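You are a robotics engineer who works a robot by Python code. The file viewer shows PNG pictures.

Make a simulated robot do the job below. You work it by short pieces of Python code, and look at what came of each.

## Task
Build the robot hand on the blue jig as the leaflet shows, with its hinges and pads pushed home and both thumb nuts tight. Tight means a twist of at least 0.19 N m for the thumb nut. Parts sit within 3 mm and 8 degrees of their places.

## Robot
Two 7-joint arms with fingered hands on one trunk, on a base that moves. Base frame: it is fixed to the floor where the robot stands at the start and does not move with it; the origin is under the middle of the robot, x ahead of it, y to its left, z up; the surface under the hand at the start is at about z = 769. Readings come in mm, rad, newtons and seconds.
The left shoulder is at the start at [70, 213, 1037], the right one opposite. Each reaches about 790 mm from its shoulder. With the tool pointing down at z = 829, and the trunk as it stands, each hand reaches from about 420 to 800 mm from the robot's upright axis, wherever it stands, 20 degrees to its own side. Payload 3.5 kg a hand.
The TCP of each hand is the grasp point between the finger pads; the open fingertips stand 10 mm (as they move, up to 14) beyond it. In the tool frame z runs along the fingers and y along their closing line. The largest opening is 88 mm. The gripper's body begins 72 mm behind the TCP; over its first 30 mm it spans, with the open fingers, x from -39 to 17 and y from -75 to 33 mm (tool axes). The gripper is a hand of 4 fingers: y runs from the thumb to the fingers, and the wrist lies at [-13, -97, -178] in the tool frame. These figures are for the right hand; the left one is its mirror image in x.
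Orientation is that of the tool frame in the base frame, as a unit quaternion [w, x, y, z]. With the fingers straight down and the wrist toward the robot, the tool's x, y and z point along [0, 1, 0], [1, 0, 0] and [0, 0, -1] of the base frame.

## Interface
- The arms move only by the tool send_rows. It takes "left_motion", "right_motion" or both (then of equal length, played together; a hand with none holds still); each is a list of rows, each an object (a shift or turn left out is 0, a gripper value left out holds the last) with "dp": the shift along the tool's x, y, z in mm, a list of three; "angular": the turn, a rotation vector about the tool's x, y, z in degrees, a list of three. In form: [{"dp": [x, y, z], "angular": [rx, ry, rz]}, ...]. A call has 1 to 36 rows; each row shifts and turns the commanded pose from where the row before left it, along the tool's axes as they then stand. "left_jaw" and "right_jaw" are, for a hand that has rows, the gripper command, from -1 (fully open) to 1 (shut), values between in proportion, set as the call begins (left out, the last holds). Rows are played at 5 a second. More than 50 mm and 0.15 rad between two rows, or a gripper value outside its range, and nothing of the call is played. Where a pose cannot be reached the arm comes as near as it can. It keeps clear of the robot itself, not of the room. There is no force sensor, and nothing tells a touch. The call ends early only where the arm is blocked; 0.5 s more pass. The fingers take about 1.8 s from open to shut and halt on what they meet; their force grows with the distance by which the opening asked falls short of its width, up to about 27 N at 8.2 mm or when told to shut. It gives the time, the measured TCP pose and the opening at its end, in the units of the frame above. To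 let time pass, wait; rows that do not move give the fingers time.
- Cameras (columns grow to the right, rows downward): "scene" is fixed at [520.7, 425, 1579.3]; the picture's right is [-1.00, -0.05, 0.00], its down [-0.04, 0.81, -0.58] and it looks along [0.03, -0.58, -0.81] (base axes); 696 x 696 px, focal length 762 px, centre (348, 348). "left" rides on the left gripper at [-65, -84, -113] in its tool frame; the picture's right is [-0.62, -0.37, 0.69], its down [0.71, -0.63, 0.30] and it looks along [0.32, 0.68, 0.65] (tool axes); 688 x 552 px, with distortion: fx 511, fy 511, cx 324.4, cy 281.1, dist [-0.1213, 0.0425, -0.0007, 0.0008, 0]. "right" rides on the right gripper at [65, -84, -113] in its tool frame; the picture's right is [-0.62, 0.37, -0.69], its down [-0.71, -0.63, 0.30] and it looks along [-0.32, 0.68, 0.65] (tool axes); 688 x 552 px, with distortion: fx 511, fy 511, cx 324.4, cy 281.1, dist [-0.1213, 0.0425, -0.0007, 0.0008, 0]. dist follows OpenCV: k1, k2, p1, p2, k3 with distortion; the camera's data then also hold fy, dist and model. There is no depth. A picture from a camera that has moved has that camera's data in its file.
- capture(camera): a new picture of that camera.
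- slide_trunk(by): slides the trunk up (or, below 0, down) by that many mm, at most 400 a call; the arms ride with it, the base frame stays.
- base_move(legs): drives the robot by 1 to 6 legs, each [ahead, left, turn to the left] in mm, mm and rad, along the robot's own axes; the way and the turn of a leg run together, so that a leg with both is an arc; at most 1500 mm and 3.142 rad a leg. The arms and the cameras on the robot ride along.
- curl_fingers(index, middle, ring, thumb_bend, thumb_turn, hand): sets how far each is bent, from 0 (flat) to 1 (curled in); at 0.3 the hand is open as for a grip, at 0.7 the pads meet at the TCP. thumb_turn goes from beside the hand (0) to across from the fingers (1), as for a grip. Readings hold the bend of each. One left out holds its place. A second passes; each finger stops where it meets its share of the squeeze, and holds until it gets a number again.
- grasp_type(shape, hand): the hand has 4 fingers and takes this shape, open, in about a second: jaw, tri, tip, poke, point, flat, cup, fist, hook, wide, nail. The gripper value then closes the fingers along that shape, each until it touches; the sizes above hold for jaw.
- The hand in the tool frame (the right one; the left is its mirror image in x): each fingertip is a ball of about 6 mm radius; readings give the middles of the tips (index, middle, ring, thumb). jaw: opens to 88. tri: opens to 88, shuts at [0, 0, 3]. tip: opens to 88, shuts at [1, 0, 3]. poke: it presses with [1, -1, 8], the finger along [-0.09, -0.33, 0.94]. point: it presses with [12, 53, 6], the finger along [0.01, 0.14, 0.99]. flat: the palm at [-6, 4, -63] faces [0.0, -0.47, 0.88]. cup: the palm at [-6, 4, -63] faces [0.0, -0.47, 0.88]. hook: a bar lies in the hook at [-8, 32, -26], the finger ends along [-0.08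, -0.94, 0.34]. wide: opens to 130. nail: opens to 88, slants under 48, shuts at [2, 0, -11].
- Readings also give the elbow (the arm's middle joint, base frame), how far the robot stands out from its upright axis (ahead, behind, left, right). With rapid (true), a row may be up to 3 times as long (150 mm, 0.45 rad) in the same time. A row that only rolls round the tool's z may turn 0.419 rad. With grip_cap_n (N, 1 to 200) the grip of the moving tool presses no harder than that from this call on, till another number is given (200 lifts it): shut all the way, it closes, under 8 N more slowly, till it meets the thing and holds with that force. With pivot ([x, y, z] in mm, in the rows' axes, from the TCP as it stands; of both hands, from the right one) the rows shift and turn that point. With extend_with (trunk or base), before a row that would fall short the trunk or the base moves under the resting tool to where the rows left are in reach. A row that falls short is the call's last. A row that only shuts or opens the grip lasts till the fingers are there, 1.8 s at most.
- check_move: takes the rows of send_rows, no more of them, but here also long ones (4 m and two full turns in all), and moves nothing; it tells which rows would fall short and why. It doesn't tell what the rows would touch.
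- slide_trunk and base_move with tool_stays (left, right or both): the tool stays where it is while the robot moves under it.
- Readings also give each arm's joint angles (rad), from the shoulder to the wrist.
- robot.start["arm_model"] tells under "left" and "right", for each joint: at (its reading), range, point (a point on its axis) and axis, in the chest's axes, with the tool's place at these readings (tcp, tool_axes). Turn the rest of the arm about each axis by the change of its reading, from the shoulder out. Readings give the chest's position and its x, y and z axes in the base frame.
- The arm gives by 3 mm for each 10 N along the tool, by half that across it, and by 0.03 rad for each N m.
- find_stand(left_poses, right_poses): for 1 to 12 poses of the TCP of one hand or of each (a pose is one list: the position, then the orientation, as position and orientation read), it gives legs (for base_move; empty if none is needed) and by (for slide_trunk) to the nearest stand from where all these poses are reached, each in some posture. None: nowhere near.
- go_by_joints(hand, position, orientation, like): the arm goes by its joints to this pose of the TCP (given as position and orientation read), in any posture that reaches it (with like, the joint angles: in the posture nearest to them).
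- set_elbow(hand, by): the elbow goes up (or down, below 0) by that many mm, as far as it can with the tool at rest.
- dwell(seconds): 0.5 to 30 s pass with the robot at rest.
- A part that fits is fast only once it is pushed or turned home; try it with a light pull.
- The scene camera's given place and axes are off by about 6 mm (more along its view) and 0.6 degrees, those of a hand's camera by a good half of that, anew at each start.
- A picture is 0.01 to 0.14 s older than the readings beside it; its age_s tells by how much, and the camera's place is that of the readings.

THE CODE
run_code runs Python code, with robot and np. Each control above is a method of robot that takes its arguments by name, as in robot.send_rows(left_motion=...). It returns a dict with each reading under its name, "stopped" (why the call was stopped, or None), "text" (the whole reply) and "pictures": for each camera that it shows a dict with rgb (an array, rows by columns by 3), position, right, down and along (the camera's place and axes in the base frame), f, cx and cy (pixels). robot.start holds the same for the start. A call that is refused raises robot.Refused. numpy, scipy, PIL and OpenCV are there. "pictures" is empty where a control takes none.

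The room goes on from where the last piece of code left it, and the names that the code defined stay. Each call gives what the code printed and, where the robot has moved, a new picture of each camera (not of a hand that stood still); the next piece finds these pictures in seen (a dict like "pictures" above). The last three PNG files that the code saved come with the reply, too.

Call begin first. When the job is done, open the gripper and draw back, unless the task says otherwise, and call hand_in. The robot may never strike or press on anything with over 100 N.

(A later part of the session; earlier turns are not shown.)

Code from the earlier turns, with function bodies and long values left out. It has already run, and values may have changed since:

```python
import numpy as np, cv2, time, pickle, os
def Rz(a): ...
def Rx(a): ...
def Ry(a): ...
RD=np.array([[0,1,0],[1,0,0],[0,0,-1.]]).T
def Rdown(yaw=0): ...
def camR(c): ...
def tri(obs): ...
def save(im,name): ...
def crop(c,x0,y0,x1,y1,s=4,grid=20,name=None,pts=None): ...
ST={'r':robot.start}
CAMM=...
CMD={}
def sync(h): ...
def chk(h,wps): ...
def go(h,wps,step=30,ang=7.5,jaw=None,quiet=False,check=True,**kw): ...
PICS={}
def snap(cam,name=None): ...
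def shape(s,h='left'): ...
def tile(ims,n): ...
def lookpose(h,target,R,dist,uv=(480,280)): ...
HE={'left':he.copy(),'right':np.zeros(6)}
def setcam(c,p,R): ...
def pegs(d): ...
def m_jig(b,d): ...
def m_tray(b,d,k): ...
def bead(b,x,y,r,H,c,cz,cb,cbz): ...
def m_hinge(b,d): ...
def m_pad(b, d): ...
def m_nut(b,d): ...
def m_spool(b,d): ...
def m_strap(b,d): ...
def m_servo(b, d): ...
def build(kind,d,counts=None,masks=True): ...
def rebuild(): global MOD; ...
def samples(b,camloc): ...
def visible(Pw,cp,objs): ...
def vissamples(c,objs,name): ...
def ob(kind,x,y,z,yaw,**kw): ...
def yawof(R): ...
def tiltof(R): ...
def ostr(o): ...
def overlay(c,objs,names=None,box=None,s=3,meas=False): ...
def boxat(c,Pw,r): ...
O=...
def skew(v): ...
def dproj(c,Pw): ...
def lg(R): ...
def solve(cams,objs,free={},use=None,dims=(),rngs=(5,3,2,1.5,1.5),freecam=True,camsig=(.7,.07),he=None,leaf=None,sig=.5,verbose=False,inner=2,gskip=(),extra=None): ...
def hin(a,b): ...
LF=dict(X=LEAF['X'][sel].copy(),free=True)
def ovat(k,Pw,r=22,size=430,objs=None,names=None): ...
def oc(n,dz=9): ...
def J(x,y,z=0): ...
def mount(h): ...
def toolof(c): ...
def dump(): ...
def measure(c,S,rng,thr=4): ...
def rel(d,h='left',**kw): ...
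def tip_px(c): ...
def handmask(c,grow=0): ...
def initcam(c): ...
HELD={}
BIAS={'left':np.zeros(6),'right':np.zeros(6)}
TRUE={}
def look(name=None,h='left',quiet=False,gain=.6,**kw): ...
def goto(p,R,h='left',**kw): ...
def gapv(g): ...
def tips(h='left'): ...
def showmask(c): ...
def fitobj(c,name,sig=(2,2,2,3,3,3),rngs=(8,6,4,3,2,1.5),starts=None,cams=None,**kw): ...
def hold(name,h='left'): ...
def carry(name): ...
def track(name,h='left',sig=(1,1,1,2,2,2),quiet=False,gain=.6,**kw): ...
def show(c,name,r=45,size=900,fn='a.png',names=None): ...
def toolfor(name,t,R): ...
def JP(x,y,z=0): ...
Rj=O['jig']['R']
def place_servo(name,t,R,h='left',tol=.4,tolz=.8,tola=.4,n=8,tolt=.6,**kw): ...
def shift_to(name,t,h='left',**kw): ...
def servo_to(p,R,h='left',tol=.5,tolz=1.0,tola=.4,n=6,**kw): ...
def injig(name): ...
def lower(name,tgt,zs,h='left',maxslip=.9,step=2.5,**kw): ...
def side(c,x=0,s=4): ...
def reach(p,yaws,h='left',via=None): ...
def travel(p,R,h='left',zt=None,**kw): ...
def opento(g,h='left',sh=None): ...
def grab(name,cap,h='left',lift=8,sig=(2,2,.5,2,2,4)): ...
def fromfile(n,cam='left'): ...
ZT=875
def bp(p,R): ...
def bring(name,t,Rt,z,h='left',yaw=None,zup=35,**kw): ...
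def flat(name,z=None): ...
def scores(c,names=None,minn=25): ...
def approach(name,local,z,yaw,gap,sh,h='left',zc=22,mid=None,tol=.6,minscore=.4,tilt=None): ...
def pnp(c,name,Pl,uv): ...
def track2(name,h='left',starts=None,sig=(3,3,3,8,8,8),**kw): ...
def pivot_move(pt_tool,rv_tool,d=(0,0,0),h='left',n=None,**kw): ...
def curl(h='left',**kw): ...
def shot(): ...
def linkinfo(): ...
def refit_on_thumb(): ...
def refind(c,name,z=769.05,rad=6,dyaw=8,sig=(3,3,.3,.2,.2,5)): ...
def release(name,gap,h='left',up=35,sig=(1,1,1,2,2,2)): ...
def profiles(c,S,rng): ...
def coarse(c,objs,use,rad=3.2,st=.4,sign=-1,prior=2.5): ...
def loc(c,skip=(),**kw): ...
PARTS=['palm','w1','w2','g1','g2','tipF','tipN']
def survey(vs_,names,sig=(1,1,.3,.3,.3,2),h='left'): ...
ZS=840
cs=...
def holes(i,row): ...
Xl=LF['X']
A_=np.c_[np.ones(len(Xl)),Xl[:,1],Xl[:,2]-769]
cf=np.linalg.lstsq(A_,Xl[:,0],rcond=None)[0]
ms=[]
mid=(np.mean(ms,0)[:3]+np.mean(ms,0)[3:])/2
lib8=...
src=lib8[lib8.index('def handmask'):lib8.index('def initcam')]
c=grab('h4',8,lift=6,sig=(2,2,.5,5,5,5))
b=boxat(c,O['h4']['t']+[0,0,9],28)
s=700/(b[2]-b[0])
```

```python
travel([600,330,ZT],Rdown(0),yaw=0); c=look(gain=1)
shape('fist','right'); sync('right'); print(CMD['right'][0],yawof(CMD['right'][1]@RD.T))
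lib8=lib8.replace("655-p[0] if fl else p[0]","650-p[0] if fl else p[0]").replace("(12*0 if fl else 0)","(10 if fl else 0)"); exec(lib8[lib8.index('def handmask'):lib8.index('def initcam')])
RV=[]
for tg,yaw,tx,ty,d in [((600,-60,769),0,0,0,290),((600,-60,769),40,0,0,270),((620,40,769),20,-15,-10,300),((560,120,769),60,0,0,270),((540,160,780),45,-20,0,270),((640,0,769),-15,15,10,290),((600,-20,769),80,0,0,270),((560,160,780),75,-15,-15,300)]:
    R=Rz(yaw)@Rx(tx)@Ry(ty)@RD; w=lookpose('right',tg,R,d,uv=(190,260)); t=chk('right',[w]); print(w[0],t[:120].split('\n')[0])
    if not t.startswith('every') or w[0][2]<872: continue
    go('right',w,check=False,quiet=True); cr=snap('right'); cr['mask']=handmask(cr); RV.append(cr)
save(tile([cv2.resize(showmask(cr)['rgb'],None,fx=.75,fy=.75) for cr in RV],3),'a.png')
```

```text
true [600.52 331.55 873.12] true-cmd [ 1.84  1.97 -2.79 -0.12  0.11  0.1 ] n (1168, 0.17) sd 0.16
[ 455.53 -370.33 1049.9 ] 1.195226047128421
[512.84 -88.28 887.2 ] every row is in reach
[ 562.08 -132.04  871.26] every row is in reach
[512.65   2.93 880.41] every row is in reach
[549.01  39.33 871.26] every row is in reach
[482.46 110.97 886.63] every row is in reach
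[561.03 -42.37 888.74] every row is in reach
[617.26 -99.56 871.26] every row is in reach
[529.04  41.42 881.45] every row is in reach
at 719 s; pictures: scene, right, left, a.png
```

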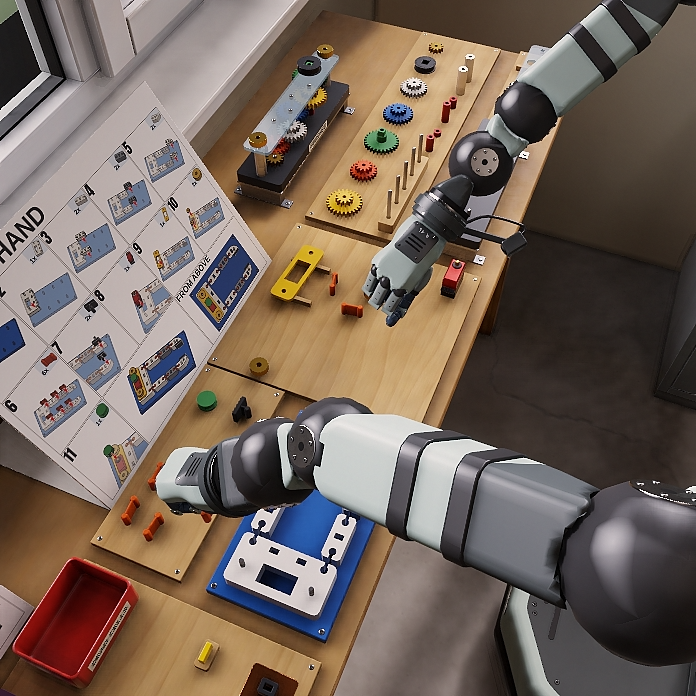

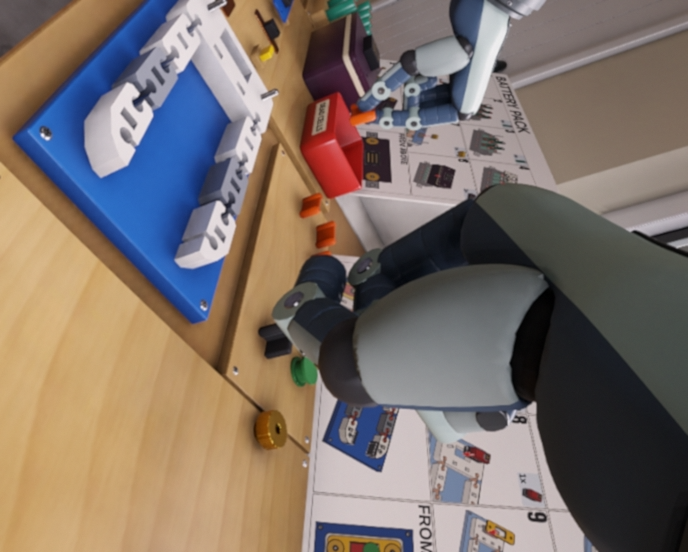

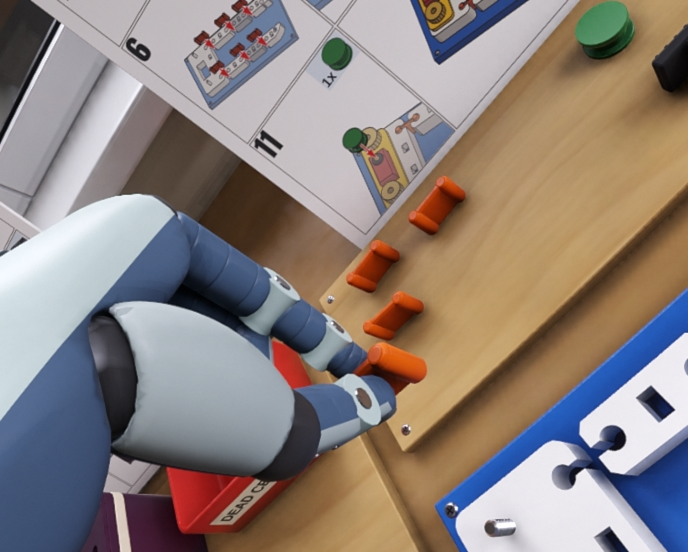

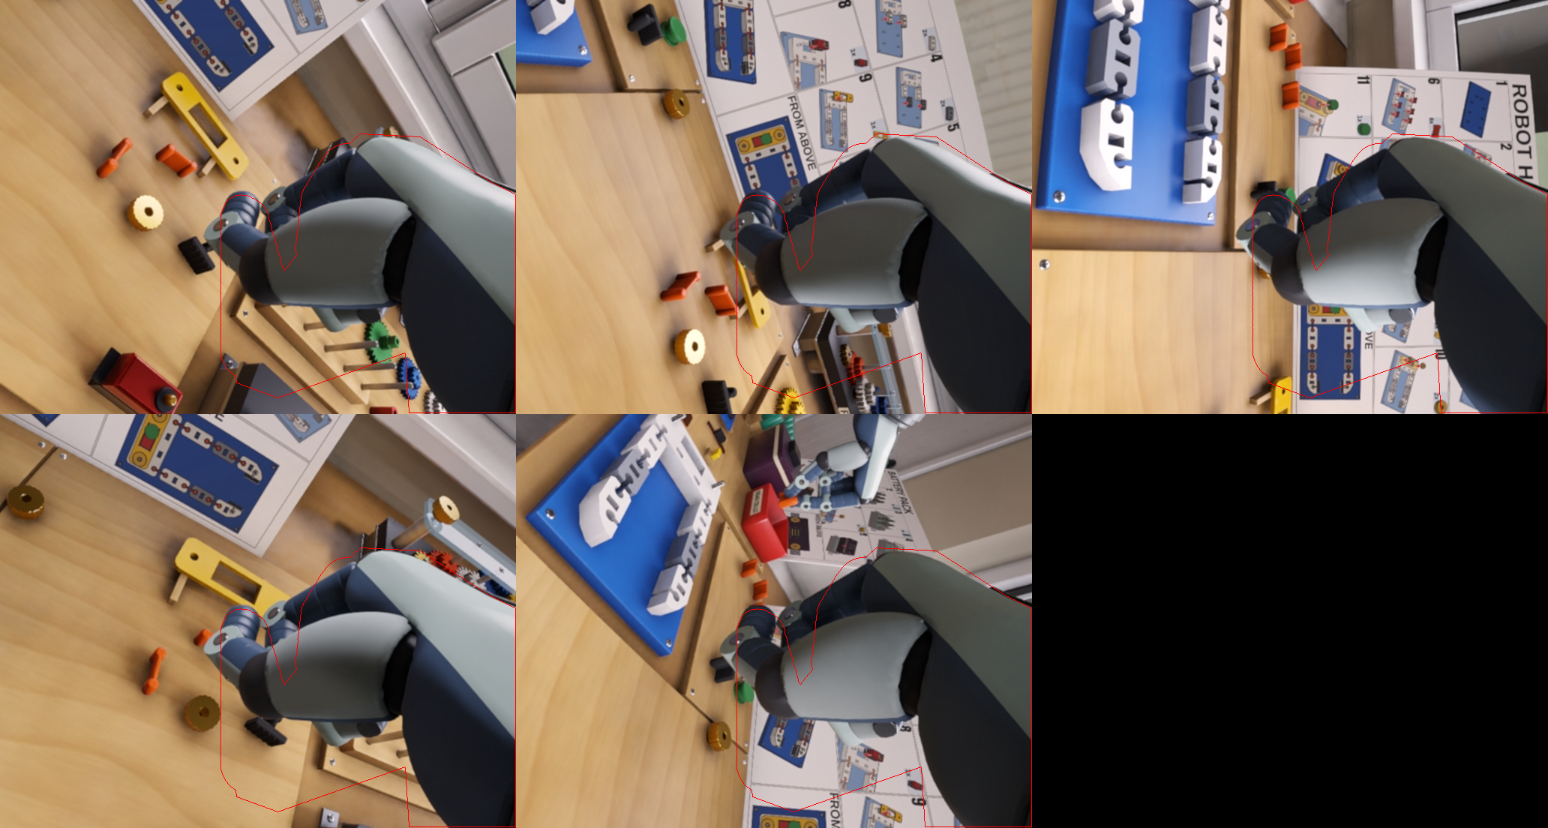

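```python
MFIST=np.zeros((552,688),np.uint8)
cv2.fillPoly(MFIST,[np.array([(688,240),(560,180),(480,178),(440,205),(360,245),(305,248),(268,305),(285,350),(325,405),(400,415),(430,450),(520,445),(545,490),(585,552),(688,552)])],1)
_hm=handmask
def handmask(c,grow=0):
    if c['cam']=='right' and c['reading']['right_shape']=='fist': return MFIST
    return _hm(c,grow)
Os={k:v for k,v in O.items() if k not in HELD}
for cr in RV:
    cr['mask']=MFIST; cr['cam']='right'
    d=coarse(cr,Os,list(Os),rad=8,st=1,prior=8); setcam(cr,cr['position']+d,camR(cr)); print(d,camR(cr).T@d)
    cr['sig']=(3,.4)
out=solve(RV,Os,{},rngs=(5,3,2,2)); print([out['st'][i] for i in range(len(RV))])
for cr in RV: p0,R0=cr['raw']; print(R0.T@(cr['position']-p0),R0.T@lg(camR(cr)@R0.T)); cr['sig']=(.65,.05)
HE['right']=np.mean([np.r_[cr['raw'][1].T@(cr['position']-cr['raw'][0]),lg(cr['raw'][1].T@camR(cr))] for cr in RV],0)
out=solve(RV,Os,{},rngs=(3,2,2),he='right'); print(HE,[out['st'][i] for i in range(len(RV))])
save(np.hstack([overlay(RV[0],Os,box=(0,0,400,552),s=2),overlay(RV[2],Os,box=(0,0,400,552),s=2)]),'a.png'); dump()
```

```text
[-2.  1. -1.] [-2.05  0.84 -1.04]
[-1.  0.  0.] [-0.37  0.26 -0.89]
[-1. -1.  1.] [ 0.34  0.86 -1.47]
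[-1.  1.  0.] [-1.13  0.37 -0.77]
[ 2.  0. -2.] [-0.94  1.8   1.97]
[(1095, 0.22), (1456, 0.27), (2283, 0.21), (1023, 0.22), (2791, 0.21)]
[-2.1   1.73 -0.15] [0.1  0.01 0.07]
[-1.32  2.14 -0.7 ] [0.31 0.18 0.08]
[-0.6   1.95 -0.22] [0.31 0.15 0.04]
[-0.97  1.49 -0.7 ] [0.14 0.01 0.06]
[-1.29  2.84  0.94] [ 0.17  0.13 -0.11]
{'left': array([-1.18, -1.4 ,  6.43, -0.39, -0.32, -0.08]), 'right': array([-1.38,  2.21, -0.13,  0.24,  0.12,  0.02])} [(1090, 0.22), (1454, 0.28), (2282, 0.21), (1023, 0.22), (2789, 0.21)]
at 719 s; pictures: a.png
```

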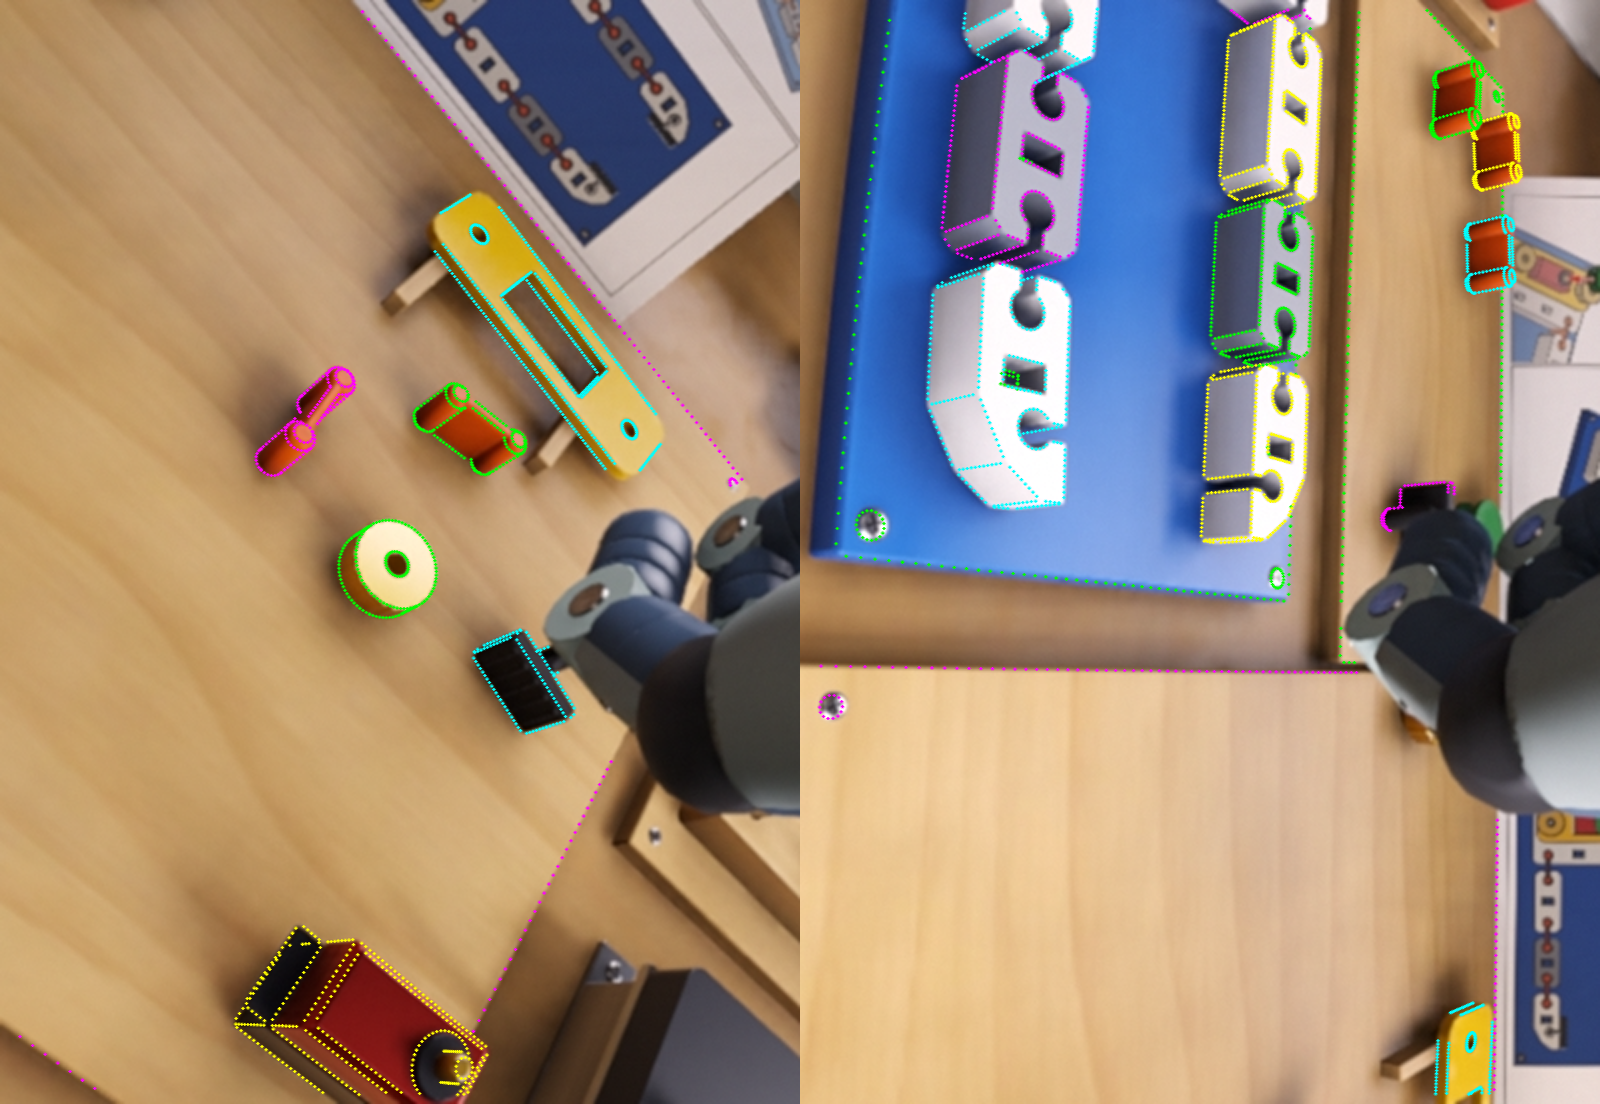

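```python
def handpts(h,p,R):
    sg=1 if h=='right' else -1
    pts=[[x*sg,y,z] for x in (-39,23) for y in (-44,35) for z in (-109,-8)]+[[sg*(65+a),-84+b,-113+c_] for a in (-22,22) for b in (-22,22) for c_ in (-22,22)]+[[-13*sg+a,-97+b,-178+c_] for a in (-45,45) for b in (-45,45) for c_ in (-45,45)]
    return np.array(pts,float)@R.T+p
cands=[]
for yaw in (45,60,75):
  for pit in (0,-15,-30):
    for rol in (0,-20,20):
        R=Rdown(yaw)@Rx(pit)@Ry(rol); p,R=lookpose('right',(520,215,810),R,200,uv=(170,170)); cam=p+R@CAMM['right'][0]; hp=handpts('right',p,R)
        t=chk('right',[(p,R)]).startswith('every') if hp[:,2].min()>795 else None
        print(yaw,pit,rol,'tcp',p.round(),'cam',cam.round(),'low',hp[:,2].min().round(),'maxy',hp[:,1].max().round(),t)
```

```text
45 0 0 tcp [534. 132. 847.] cam [429. 119. 960.] low 855.0 maxy 173.0 True
45 0 -20 tcp [522. 144. 868.] cam [392. 155. 952.] low 868.0 maxy 210.0 True
45 0 20 tcp [540. 126. 821.] cam [465.  83. 949.] low 815.0 maxy 164.0 True
45 -15 0 tcp [529. 127. 833.] cam [405.  95. 920.] low 829.0 maxy 165.0 True
45 -15 -20 tcp [513. 135. 853.] cam [370. 132. 913.] low 842.0 maxy 183.0 True
45 -15 20 tcp [539. 125. 808.] cam [442.  60. 910.] low 791.0 maxy 160.0 None
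45 -30 0 tcp [526. 124. 817.] cam [388.  78. 873.] low 802.0 maxy 159.0 True
45 -30 -20 tcp [506. 128. 836.] cam [355. 117. 867.] low 814.0 maxy 167.0 True
45 -30 20 tcp [541. 127. 795.] cam [428.  46. 864.] low 768.0 maxy 156.0 None
60 0 0 tcp [555. 139. 847.] cam [457.  98. 960.] low 855.0 maxy 180.0 True
60 0 -20 tcp [541. 147. 868.] cam [412. 124. 952.] low 868.0 maxy 207.0 True
60 0 20 tcp [562. 134. 821.] cam [501.  73. 949.] low 815.0 maxy 174.0 True
60 -15 0 tcp [551. 132. 833.] cam [440.  69. 920.] low 829.0 maxy 171.0 True
60 -15 -20 tcp [534. 135. 853.] cam [396.  96. 913.] low 842.0 maxy 177.0 True
60 -15 20 tcp [562. 133. 808.] cam [485.  46. 910.] low 791.0 maxy 169.0 None
60 -30 0 tcp [549. 128. 817.] cam [428.  49. 873.] low 802.0 maxy 163.0 True
60 -30 -20 tcp [529. 128. 836.] cam [386.  78. 867.] low 814.0 maxy 166.0 True
60 -30 20 tcp [563. 135. 795.] cam [475.  28. 864.] low 768.0 maxy 164.0 None
75 0 0 tcp [574. 150. 847.] cam [489.  86. 960.] low 855.0 maxy 190.0 True
75 0 -20 tcp [558. 155. 868.] cam [439.  99. 952.] low 868.0 maxy 204.0 True
75 0 20 tcp [582. 148. 821.] cam [538.  73. 949.] low 815.0 maxy 187.0 False
75 -15 0 tcp [572. 143. 833.] cam [480.  53. 920.] low 829.0 maxy 179.0 True
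75 -15 -20 tcp [554. 142. 853.] cam [431.  68. 913.] low 842.0 maxy 181.0 True
75 -15 20 tcp [581. 147. 808.] cam [530.  42. 910.] low 791.0 maxy 181.0 None
75 -30 0 tcp [571. 139. 817.] cam [474.  31. 873.] low 802.0 maxy 170.0 True
75 -30 -20 tcp [552. 133. 836.] cam [426.  48. 867.] low 814.0 maxy 169.0 True
75 -30 20 tcp [582. 149. 795.] cam [525.  23. 864.] low 768.0 maxy 176.0 None
at 719 s; pictures: scene
```

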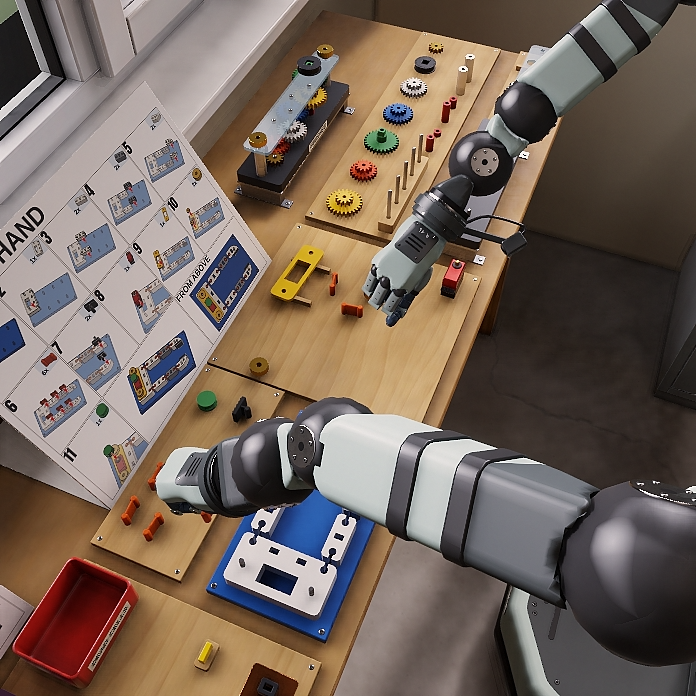

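```python
OBS=lookpose('right',(520,215,810),Rdown(75)@Rx(-30),222,uv=(170,170)); print(OBS[0])
PARK=(np.array([430,-260,1000.]),Rdown(30))
def rgo(w,**kw): return go('right',w,quiet=True,**kw)
rgo([(OBS[0]+[-10,-30,60],OBS[1]),OBS],step=15,ang=5)
def rlook(**kw):
    return look(h='right',quiet=True,gain=0,**kw)
MV=[]
for y in (0,-45,-85):
    travel([520,225,825],Rdown(y),yaw=y,zt=850); cl=look(quiet=True,gain=.8); carry('h4'); cr=rlook(); MV.append((cl,cr,TRUE['left'])); print(cl['out']['st'].get(0),cr['out']['st'].get(0),TRUE['right'][0])
def cropat(c,Pw,r,size=500): b=boxat(c,Pw,r); return crop(c,*b,size/(b[2]-b[0]),grid=0)
save(tile([cropat(cr,T_[0]+[0,0,-5],28) for cl,cr,T_ in MV],3),'a.png')
```

```text
[565.57 118.63 824.44]
(1775, 0.15) (2385, 0.2) [567.67 118.73 824.77]
(1504, 0.15) (2390, 0.2) [567.3  119.24 824.63]
(1590, 0.19) (2355, 0.2) [567.14 119.05 824.76]
at 731 s; pictures: scene, right, left, a.png
```

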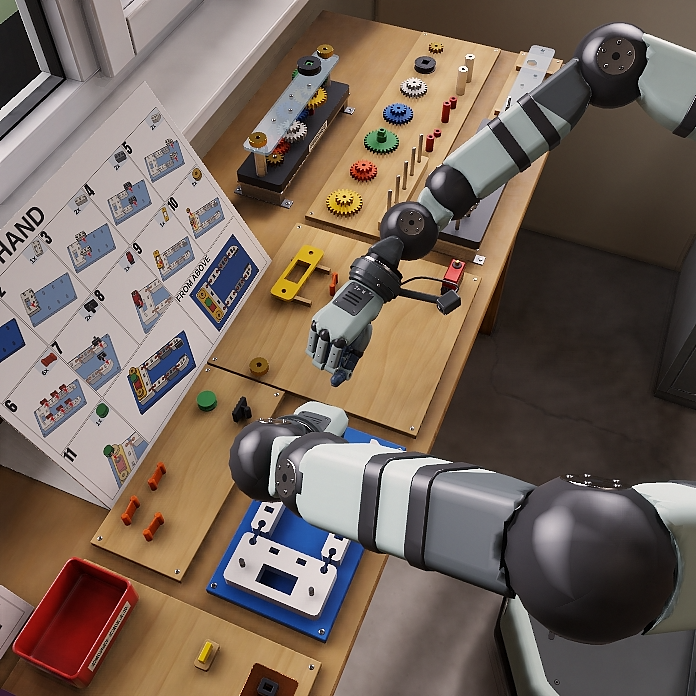

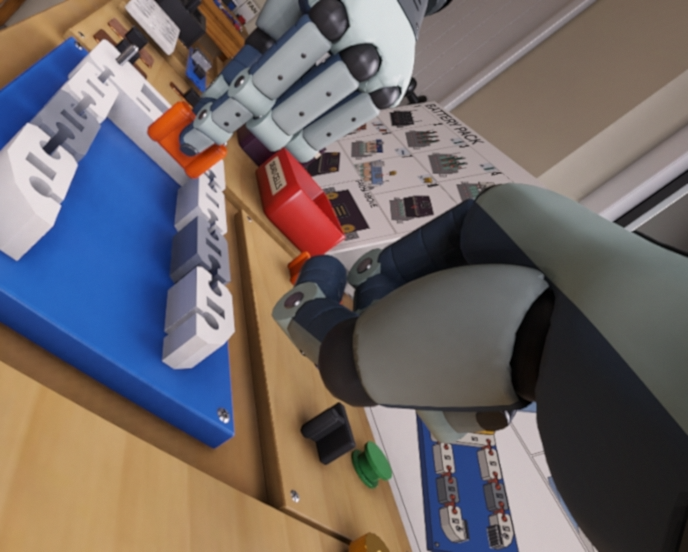

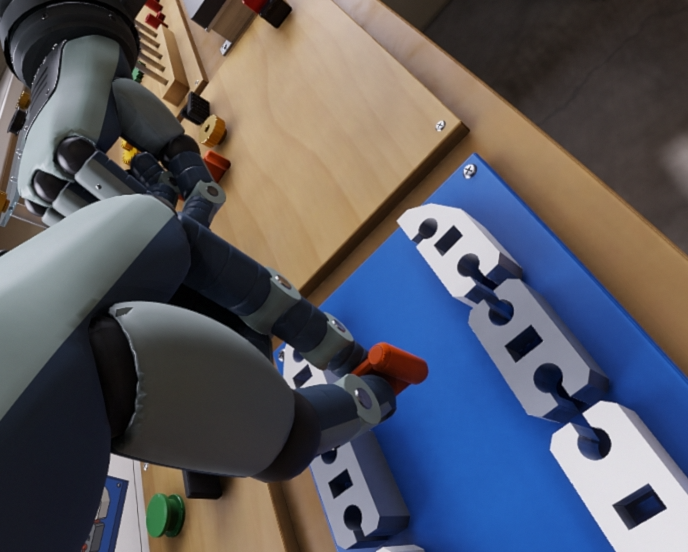

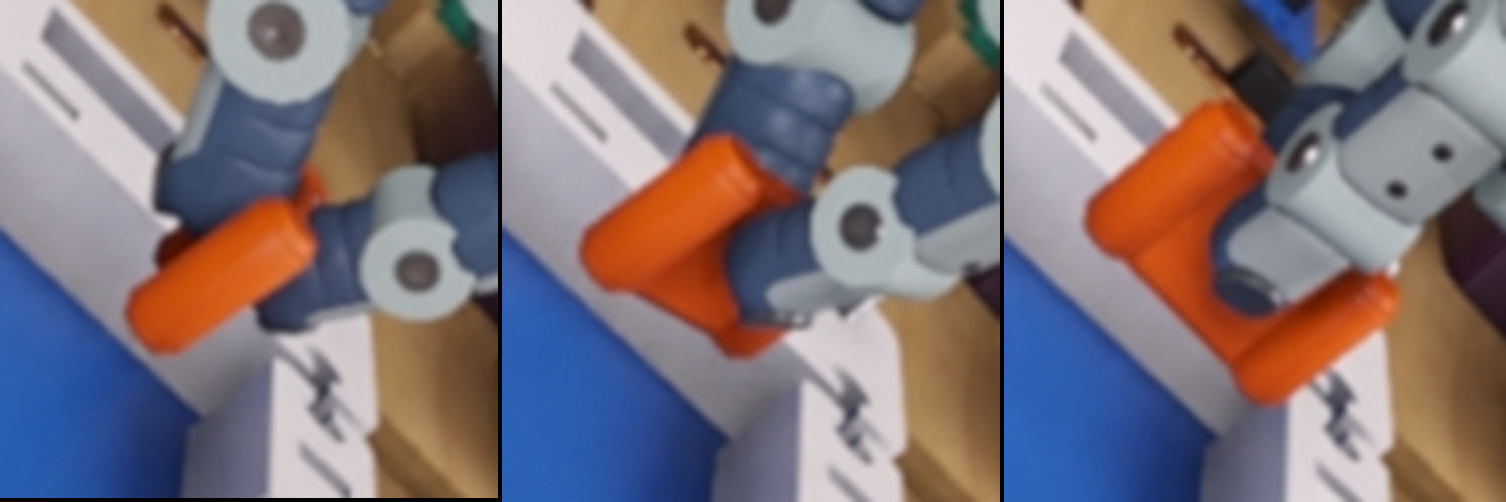

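```python
def intool(c,T_):
    p,R=T_; cc=dict(c); return setcam(cc,R.T@(c['position']-p),R.T@camR(c))
cl,cr,T_=MV[0]; b=boxat(cr,T_[0]+[0,0,-5],28); s=500/(b[2]-b[0]); f=lambda u,v:(int(b[0])+u/s-.5,int(b[1])+v/s-.5)
print(tri([(intool(cl,T_),(338.5,327)),(intool(cr,T_),f(418,270))])); print(tri([(intool(cl,T_),(361,399)),(intool(cr,T_),f(276,32))]))
print(tips())
lib16=r'''
def fingerballs(T,sh='tip'):
    T=np.array(T,float); out=[]
    for tip,js in [(T[0],JI),(T[3],JT)]+([(T[1],JI)] if sh in('tri','jaw') else []):
        pts=[tip]+[tip+np.array(j[:3]) for j in js]; rs=[6.6]+[j[3] for j in js]
        for a,b,ra,rb in zip(pts,pts[1:],rs,rs[1:]):
            for s in np.linspace(0,1,8): out.append(np.r_[a*(1-s)+b*s,ra*(1-s)+rb*s])
    return np.array(out)
_vs=vissamples if '_vs' not in globals() else _vs
def vissamples(c,objs,name):
    S=_vs(c,objs,name)
    if S is None or c.get('occ') is None: return S
    o=objs[name]; Pw=S['Pl']@o['R'].T+o['t']; d=c['position']-Pw; d/=np.linalg.norm(d,axis=1)[:,None]; B_=c['occ']
    w=B_[None,:,:3]-Pw[:,None]; s=np.maximum((w*d[:,None]).sum(2),0); k=~(np.linalg.norm(w-d[:,None]*s[...,None],axis=2)<B_[None,:,3]).any(1)
    if not k.any(): return None
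    return {a:(v[k] if isinstance(v,np.ndarray) else v) for a,v in S.items()}
def inhand(name,views,h='left',sig=(3,3,3,10,10,10),starts=None,ret=False,rngs=(8,6,4,3,2,1.5,1.5),**kw):
    """views: list of (picture, true tool pose, tips)"""
    cams=[]
    for c,T_,tp in views:
        cc=intool(c,T_); cc['occ']=fingerballs(tp,ST['r'][h+'_shape']); cc['mask']=MFIST if c['cam']!=h else None; cams.append(cc)
    global O
    Osave=O; O={name:dict(O[name],t=HELD[name][1],R=HELD[name][2])}
    try: out=fitobj(None,name,sig,rngs=rngs,starts=starts,cams=cams,**kw); o=O[name]; oo=dict(O)
    finally: O=Osave
    HELD[name]=(h,o['t'],o['R']); carry(name)
    print('  in hand',o['t'],'rot',lg(o['R']@BASEH[name].T) if name in BASEH else '',out['score'],'sd',out['sd']['o',name].round(2))
    return cams,oo
def showin(cams,oo,name,r=24,size=430,fn='a.png'):
    ims=[]
    for cc in cams:
        b=boxat(cc,oo[name]['t']+oo[name]['R']@[0,0,10],r); ims.append(overlay(cc,oo,[name],b,size/(b[2]-b[0])))
    save(tile(ims,4),fn)
'''
exec(lib16); open('/workdir/lib16.py','w').write(lib16)
```

```text
(array([-8.11, 10.6 , -8.46]), [array([-0.3, -0.4]), array([-0.4, -0.1])])
(array([ -7.22, -16.17, -14.31]), [array([0.5, 0.6]), array([0.5, 0.2])])
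[[ -2.2   4.    2.8]
 [  6.5  -1.4 -49.1]
 [ 20.9  -3.2 -54.8]
 [ -1.5  -5.9   2.6]]
at 731 s; pictures: none, as the robot has not moved
```

```python
JI=[(0,6.6,-11.3,7.5),(0,17,-29,8.2)]; JT=[(0,-10.2,-17,8.5),(0,-19,-42,10.5)]
BASEH={'h4':RD.T@Rz(-90)}
tp=[(-1.5,4,2.8),(7,-2,-48),(21,-4,-52),(-.8,-6.2,2.5)]
V=[(cr,T_,tp) for cl,cr,T_ in MV]+[(MV[2][0],MV[2][2],tp),(MV[0][0],MV[0][2],tp)]
st=[np.r_[0,0,0,a,0,b] for a in (-6,0,6) for b in (-8,0,8)]
cams,oo=inhand('h4',V,starts=st); showin(cams,oo,'h4')
for v in V:
    H0=HELD['h4']; inhand('h4',[v],sig=(.5,.5,.5,2,2,2),rngs=(2,1.5)); HELD['h4']=H0
```

```text
in hand [-0.35 -2.82 16.8 ] rot [ 6.84 -0.43  5.32] (201, 506) sd [0.06 0.12 0.06 0.41 0.25 0.59]
  in hand [-0.21 -2.85 16.66] rot [ 6.79 -0.54  6.16] (34, 94) sd [0.47 0.27 0.19 0.89 0.7  1.23]
  in hand [-0.28 -2.96 16.81] rot [ 7.22 -0.1   5.  ] (56, 111) sd [0.4  0.28 0.18 0.89 0.52 0.7 ]
  in hand [-0.36 -2.92 16.87] rot [ 7.5  -0.38  4.93] (55, 126) sd [0.18 0.43 0.16 1.39 0.5  1.2 ]
  in hand [-0.45 -2.75 16.74] rot [ 6.71 -0.56  5.65] (42, 85) sd [0.2  0.32 0.42 0.63 0.52 1.52]
  in hand [-0.35 -2.82 16.76] rot [ 7.06 -0.62  5.78] (38, 85) sd [0.21 0.3  0.42 0.72 0.62 1.23]
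at 731 s; pictures: a.png
```

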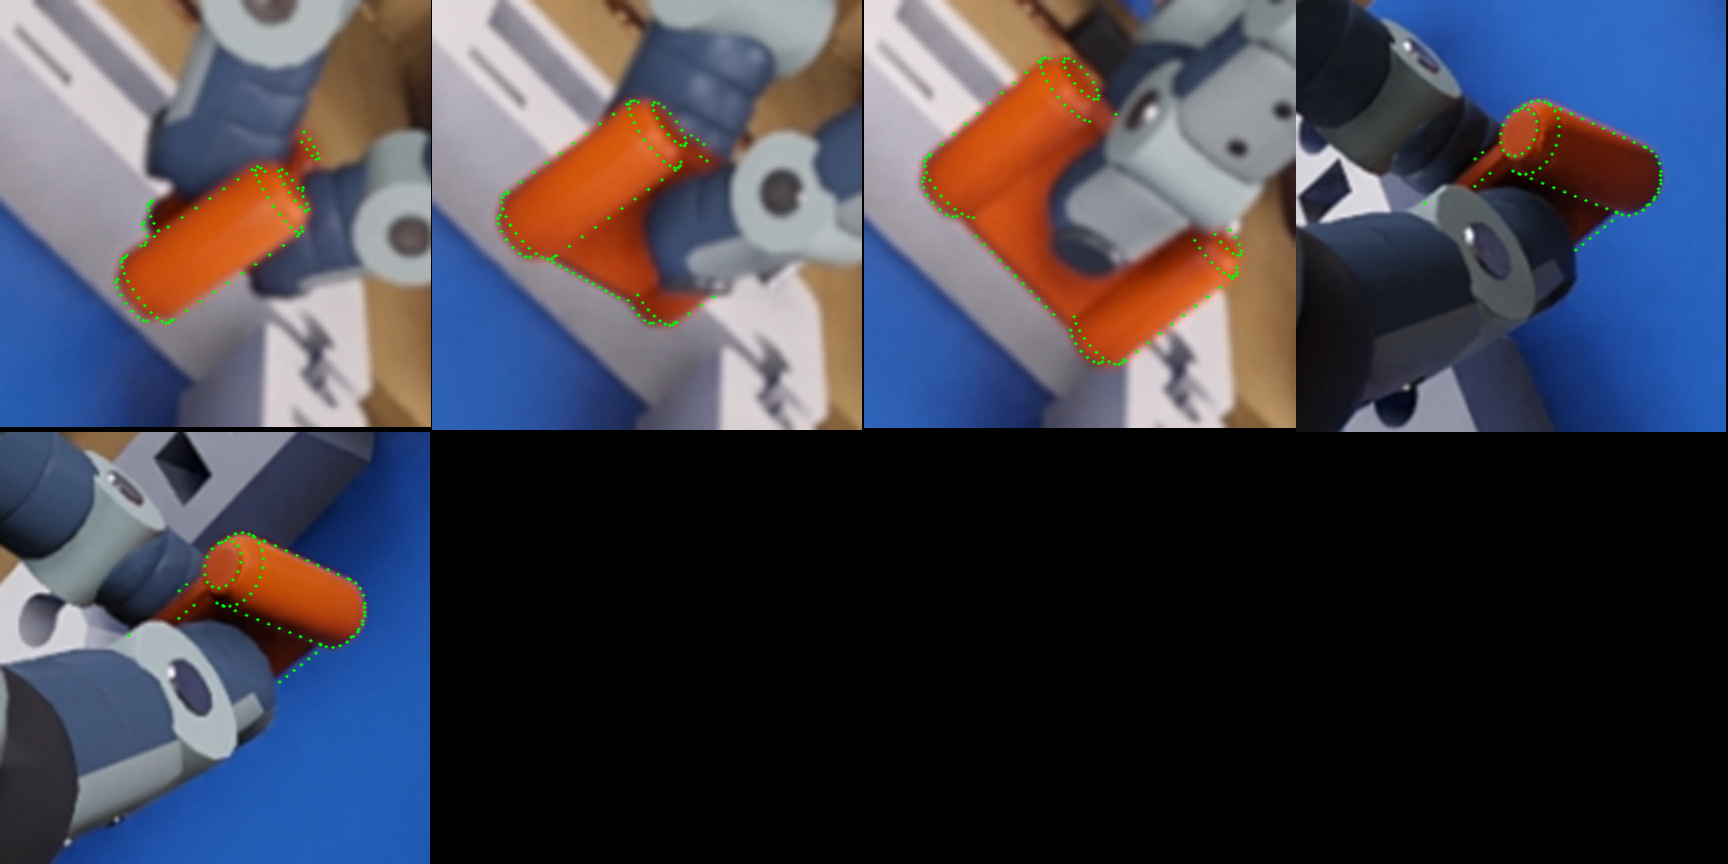

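```python
lib17=r'''
TP={'tp':None}
def look2(gain=.6,skip=(),sh=None):
    cl=look(quiet=True,gain=gain,skip=skip); p,R=TRUE['left']; B_=fingerballs(TP['tp'] if TP['tp'] is not None else tips(),sh or ST['r']['left_shape']); B_[:,:3]=B_[:,:3]@R.T+p
    cr=snap('right'); cr['mask']=handmask(cr); cr['occ']=B_; initcam(cr)
    if 'right' in TRUE and np.linalg.norm(TRUE['right'][0]-toolof(cr)[0])<4:
        t,M=mount('right'); setcam(cr,TRUE['right'][0]+TRUE['right'][1]@t,TRUE['right'][1]@M)
    TRUE['right']=loc(cr,skip=skip); cl=dict(cl,occ=B_,mask=None); PICS['l2']=(cl,cr); return cl,cr
def track_h(name,gain=.6,sig=(.6,.6,.6,2,2,2),rngs=(4,3,2,1.5),**kw):
    cl,cr=look2(gain); carry(name); out=fitobj(None,name,sig,rngs=rngs,cams=[cl,cr],**kw); hold(name); return out
def show2(name,r=26,size=430,fn='a.png',names=None,dz=10):
    ims=[]
    for cc in PICS['l2']:
        b=boxat(cc,O[name]['t']+[0,0,dz],r); s=size/(b[2]-b[0]); ims+=[crop(cc,*b,s,grid=0),overlay(cc,O,names,b,s)]
    save(tile(ims,4),fn)
def align_h(name,t,R,tol=.35,tolz=.8,tola=1.0,n=9,**kw):
    t=np.array(t,float); rot=np.abs(lg(CMD['left'][1]@HELD[name][2]@R.T)).max()>tola
    for i in range(n):
        if rot: p,Rt=toolfor(name,t,R); goto(p,Rt,check=(i==0),step=8)
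        else: shift_to(name,t,step=8)
        out=track_h(name,gain=.7 if i<2 else .45,sig=(.3,.3,.3,.6,.6,.6)); e=O[name]['t']-t; ea=lg(O[name]['R']@R.T); rot=np.abs(ea).max()>tola
        if np.hypot(*e[:2])<tol and abs(e[2])<tolz and not rot: break
    print('  ',name,'err',e,ea,'tries',i+1,'in hand',HELD[name][1],out['score'])
def lower_h(name,tgt,R,zs,maxlag=1.6):
    h0=HELD[name]; off=TRUE['left'][1]@h0[1]; b=BIAS['left'].copy()
    for z in zs:
        go('left',(np.array(tgt)+[0,0,z]-off-b[:3],CMD['left'][1]),quiet=True,check=False,step=2)
        out=track_h(name,gain=0); e=O[name]['t']-tgt; Rt=TRUE['left'][1]
        print('   z',z,'part-seat',e,'ang',lg(O[name]['R']@R.T),'slip',Rt@(HELD[name][1]-h0[1]),'arm',TRUE['left'][0]-CMD['left'][0]-b[:3],out['score'])
        if e[2]-z>maxlag: print('   LAGS'); return False
    return True
def seat(i,row):
    a,b=holes(i,row); d=b-a; t=(a+b)/2; t[2]=O['jig']['t'][2]+.1; return t,Rz(np.degrees(np.arctan2(d[1],d[0])))
'''
exec(lib17); open('/workdir/lib17.py','w').write(lib17)
TP['tp']=tp
t,R=seat(0,1); p,Rt=toolfor('h4',t+[0,0,35],R); travel(p,Rt,zt=850); track_h('h4',gain=1)
align_h('h4',t+[0,0,20.5],R); show2('h4')
```

```text
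h4 err [-0.07 -0.27 -0.56] [ 0.56 -0.81 -0.62] tries 3 in hand [-0.51 -2.57 16.76] (64, 197)
at 737 s; pictures: scene, left, a.png
```

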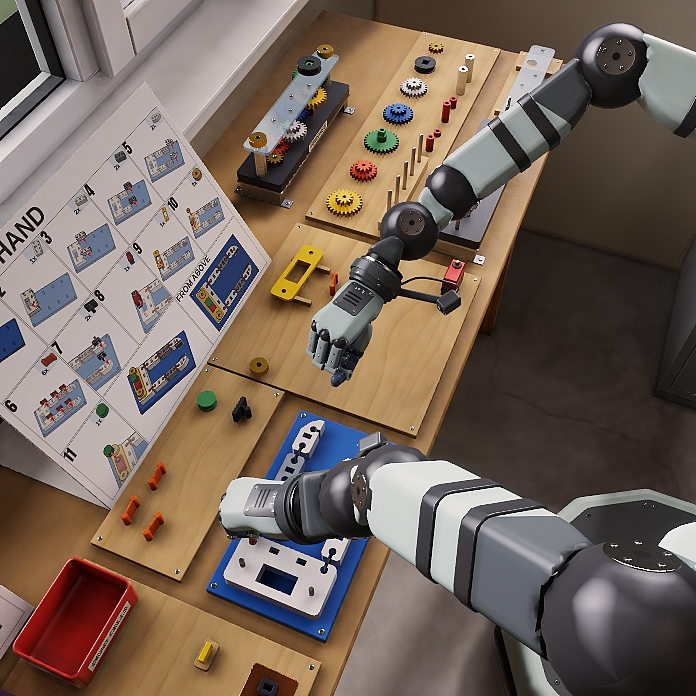

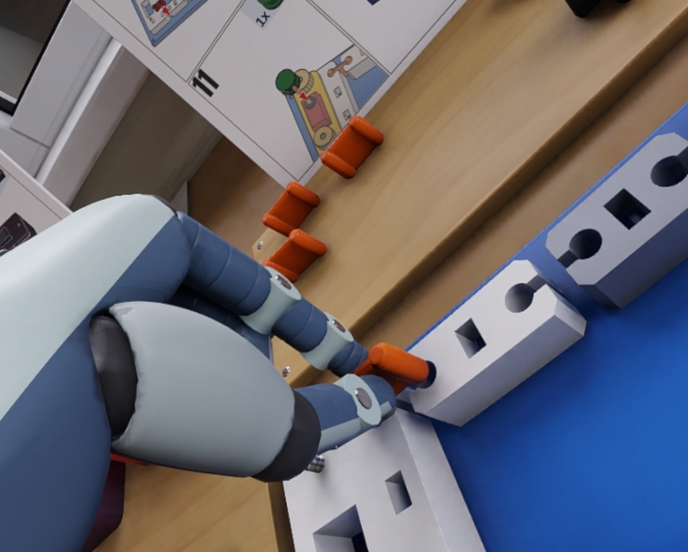

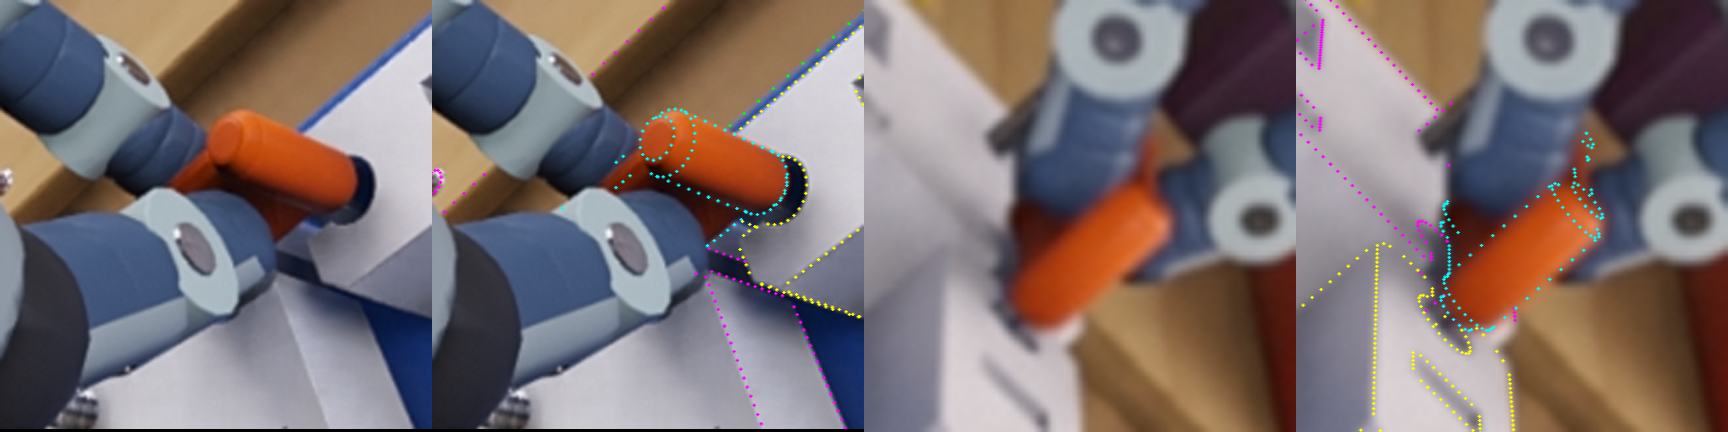

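```python
ok=lower_h('h4',t,R,[17,15,13]); show2('h4')
```

```text
z 17 part-seat [ 0.1   0.32 15.75] ang [ 0.11 -0.97 -1.3 ] slip [ 0.19 -0.12 -0.02] arm [-0.07  0.42 -1.23] (62, 172)
   z 15 part-seat [ 0.64  0.17 13.58] ang [ 0.46 -0.31 -1.71] slip [ 0.18  0.12 -0.12] arm [ 0.47  0.04 -1.3 ] (36, 129)
   z 13 part-seat [-0.41  0.31 11.88] ang [ 0.23 -0.74 -1.72] slip [ 0.22  0.04 -0.23] arm [-0.63  0.25 -0.89] (34, 115)
at 739 s; pictures: scene, left, a.png
```

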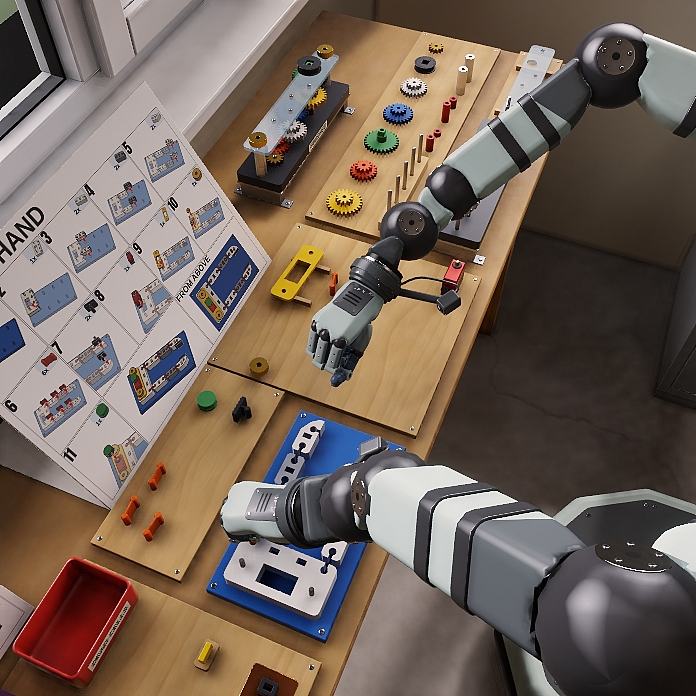

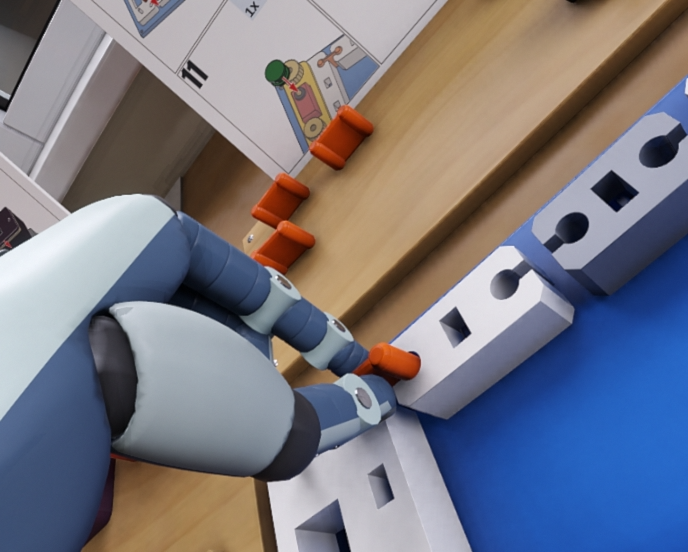

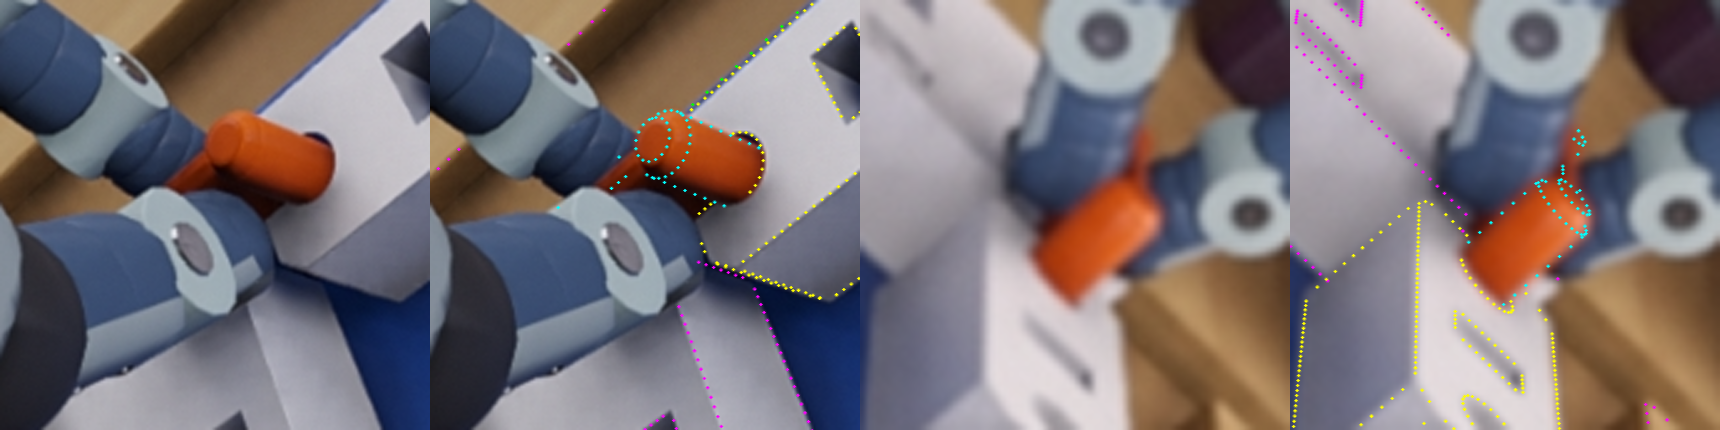

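```python
def fit_seated(name,t,R,cams,zs=np.arange(-1,15,1.5)):
    O[name]=dict(O[name],t=np.array(t,float),R=R)
    out=fitobj(None,name,(.4,.4,20,2,2,1),rngs=(3,2,1.5),cams=cams,starts=[[0,0,z,0,0,0] for z in zs]); print('  ',name,'above seat',O[name]['t']-t,lg(O[name]['R']@R.T),out['score']); return O[name]['t'][2]-t[2]
opento(14); del HELD['h4']; TP['tp']=None
cams=look2(gain=0,skip=['h4']); fit_seated('h4',t,R,cams); show2('h4',fn='a.png')
rel((0,0,22),step=6); cams=look2(skip=['h4']); fit_seated('h4',t,R,cams); show2('h4',fn='b.png')
```

```text
h4 above seat [-0.12 -0.12 -0.61] [ 0.34 -1.18 -0.23] (54, 145)
   h4 above seat [-0.15 -0.11 -0.6 ] [ 0.14 -1.26 -0.2 ] (68, 169)
at 742 s; pictures: scene, left, a.png, b.png
```

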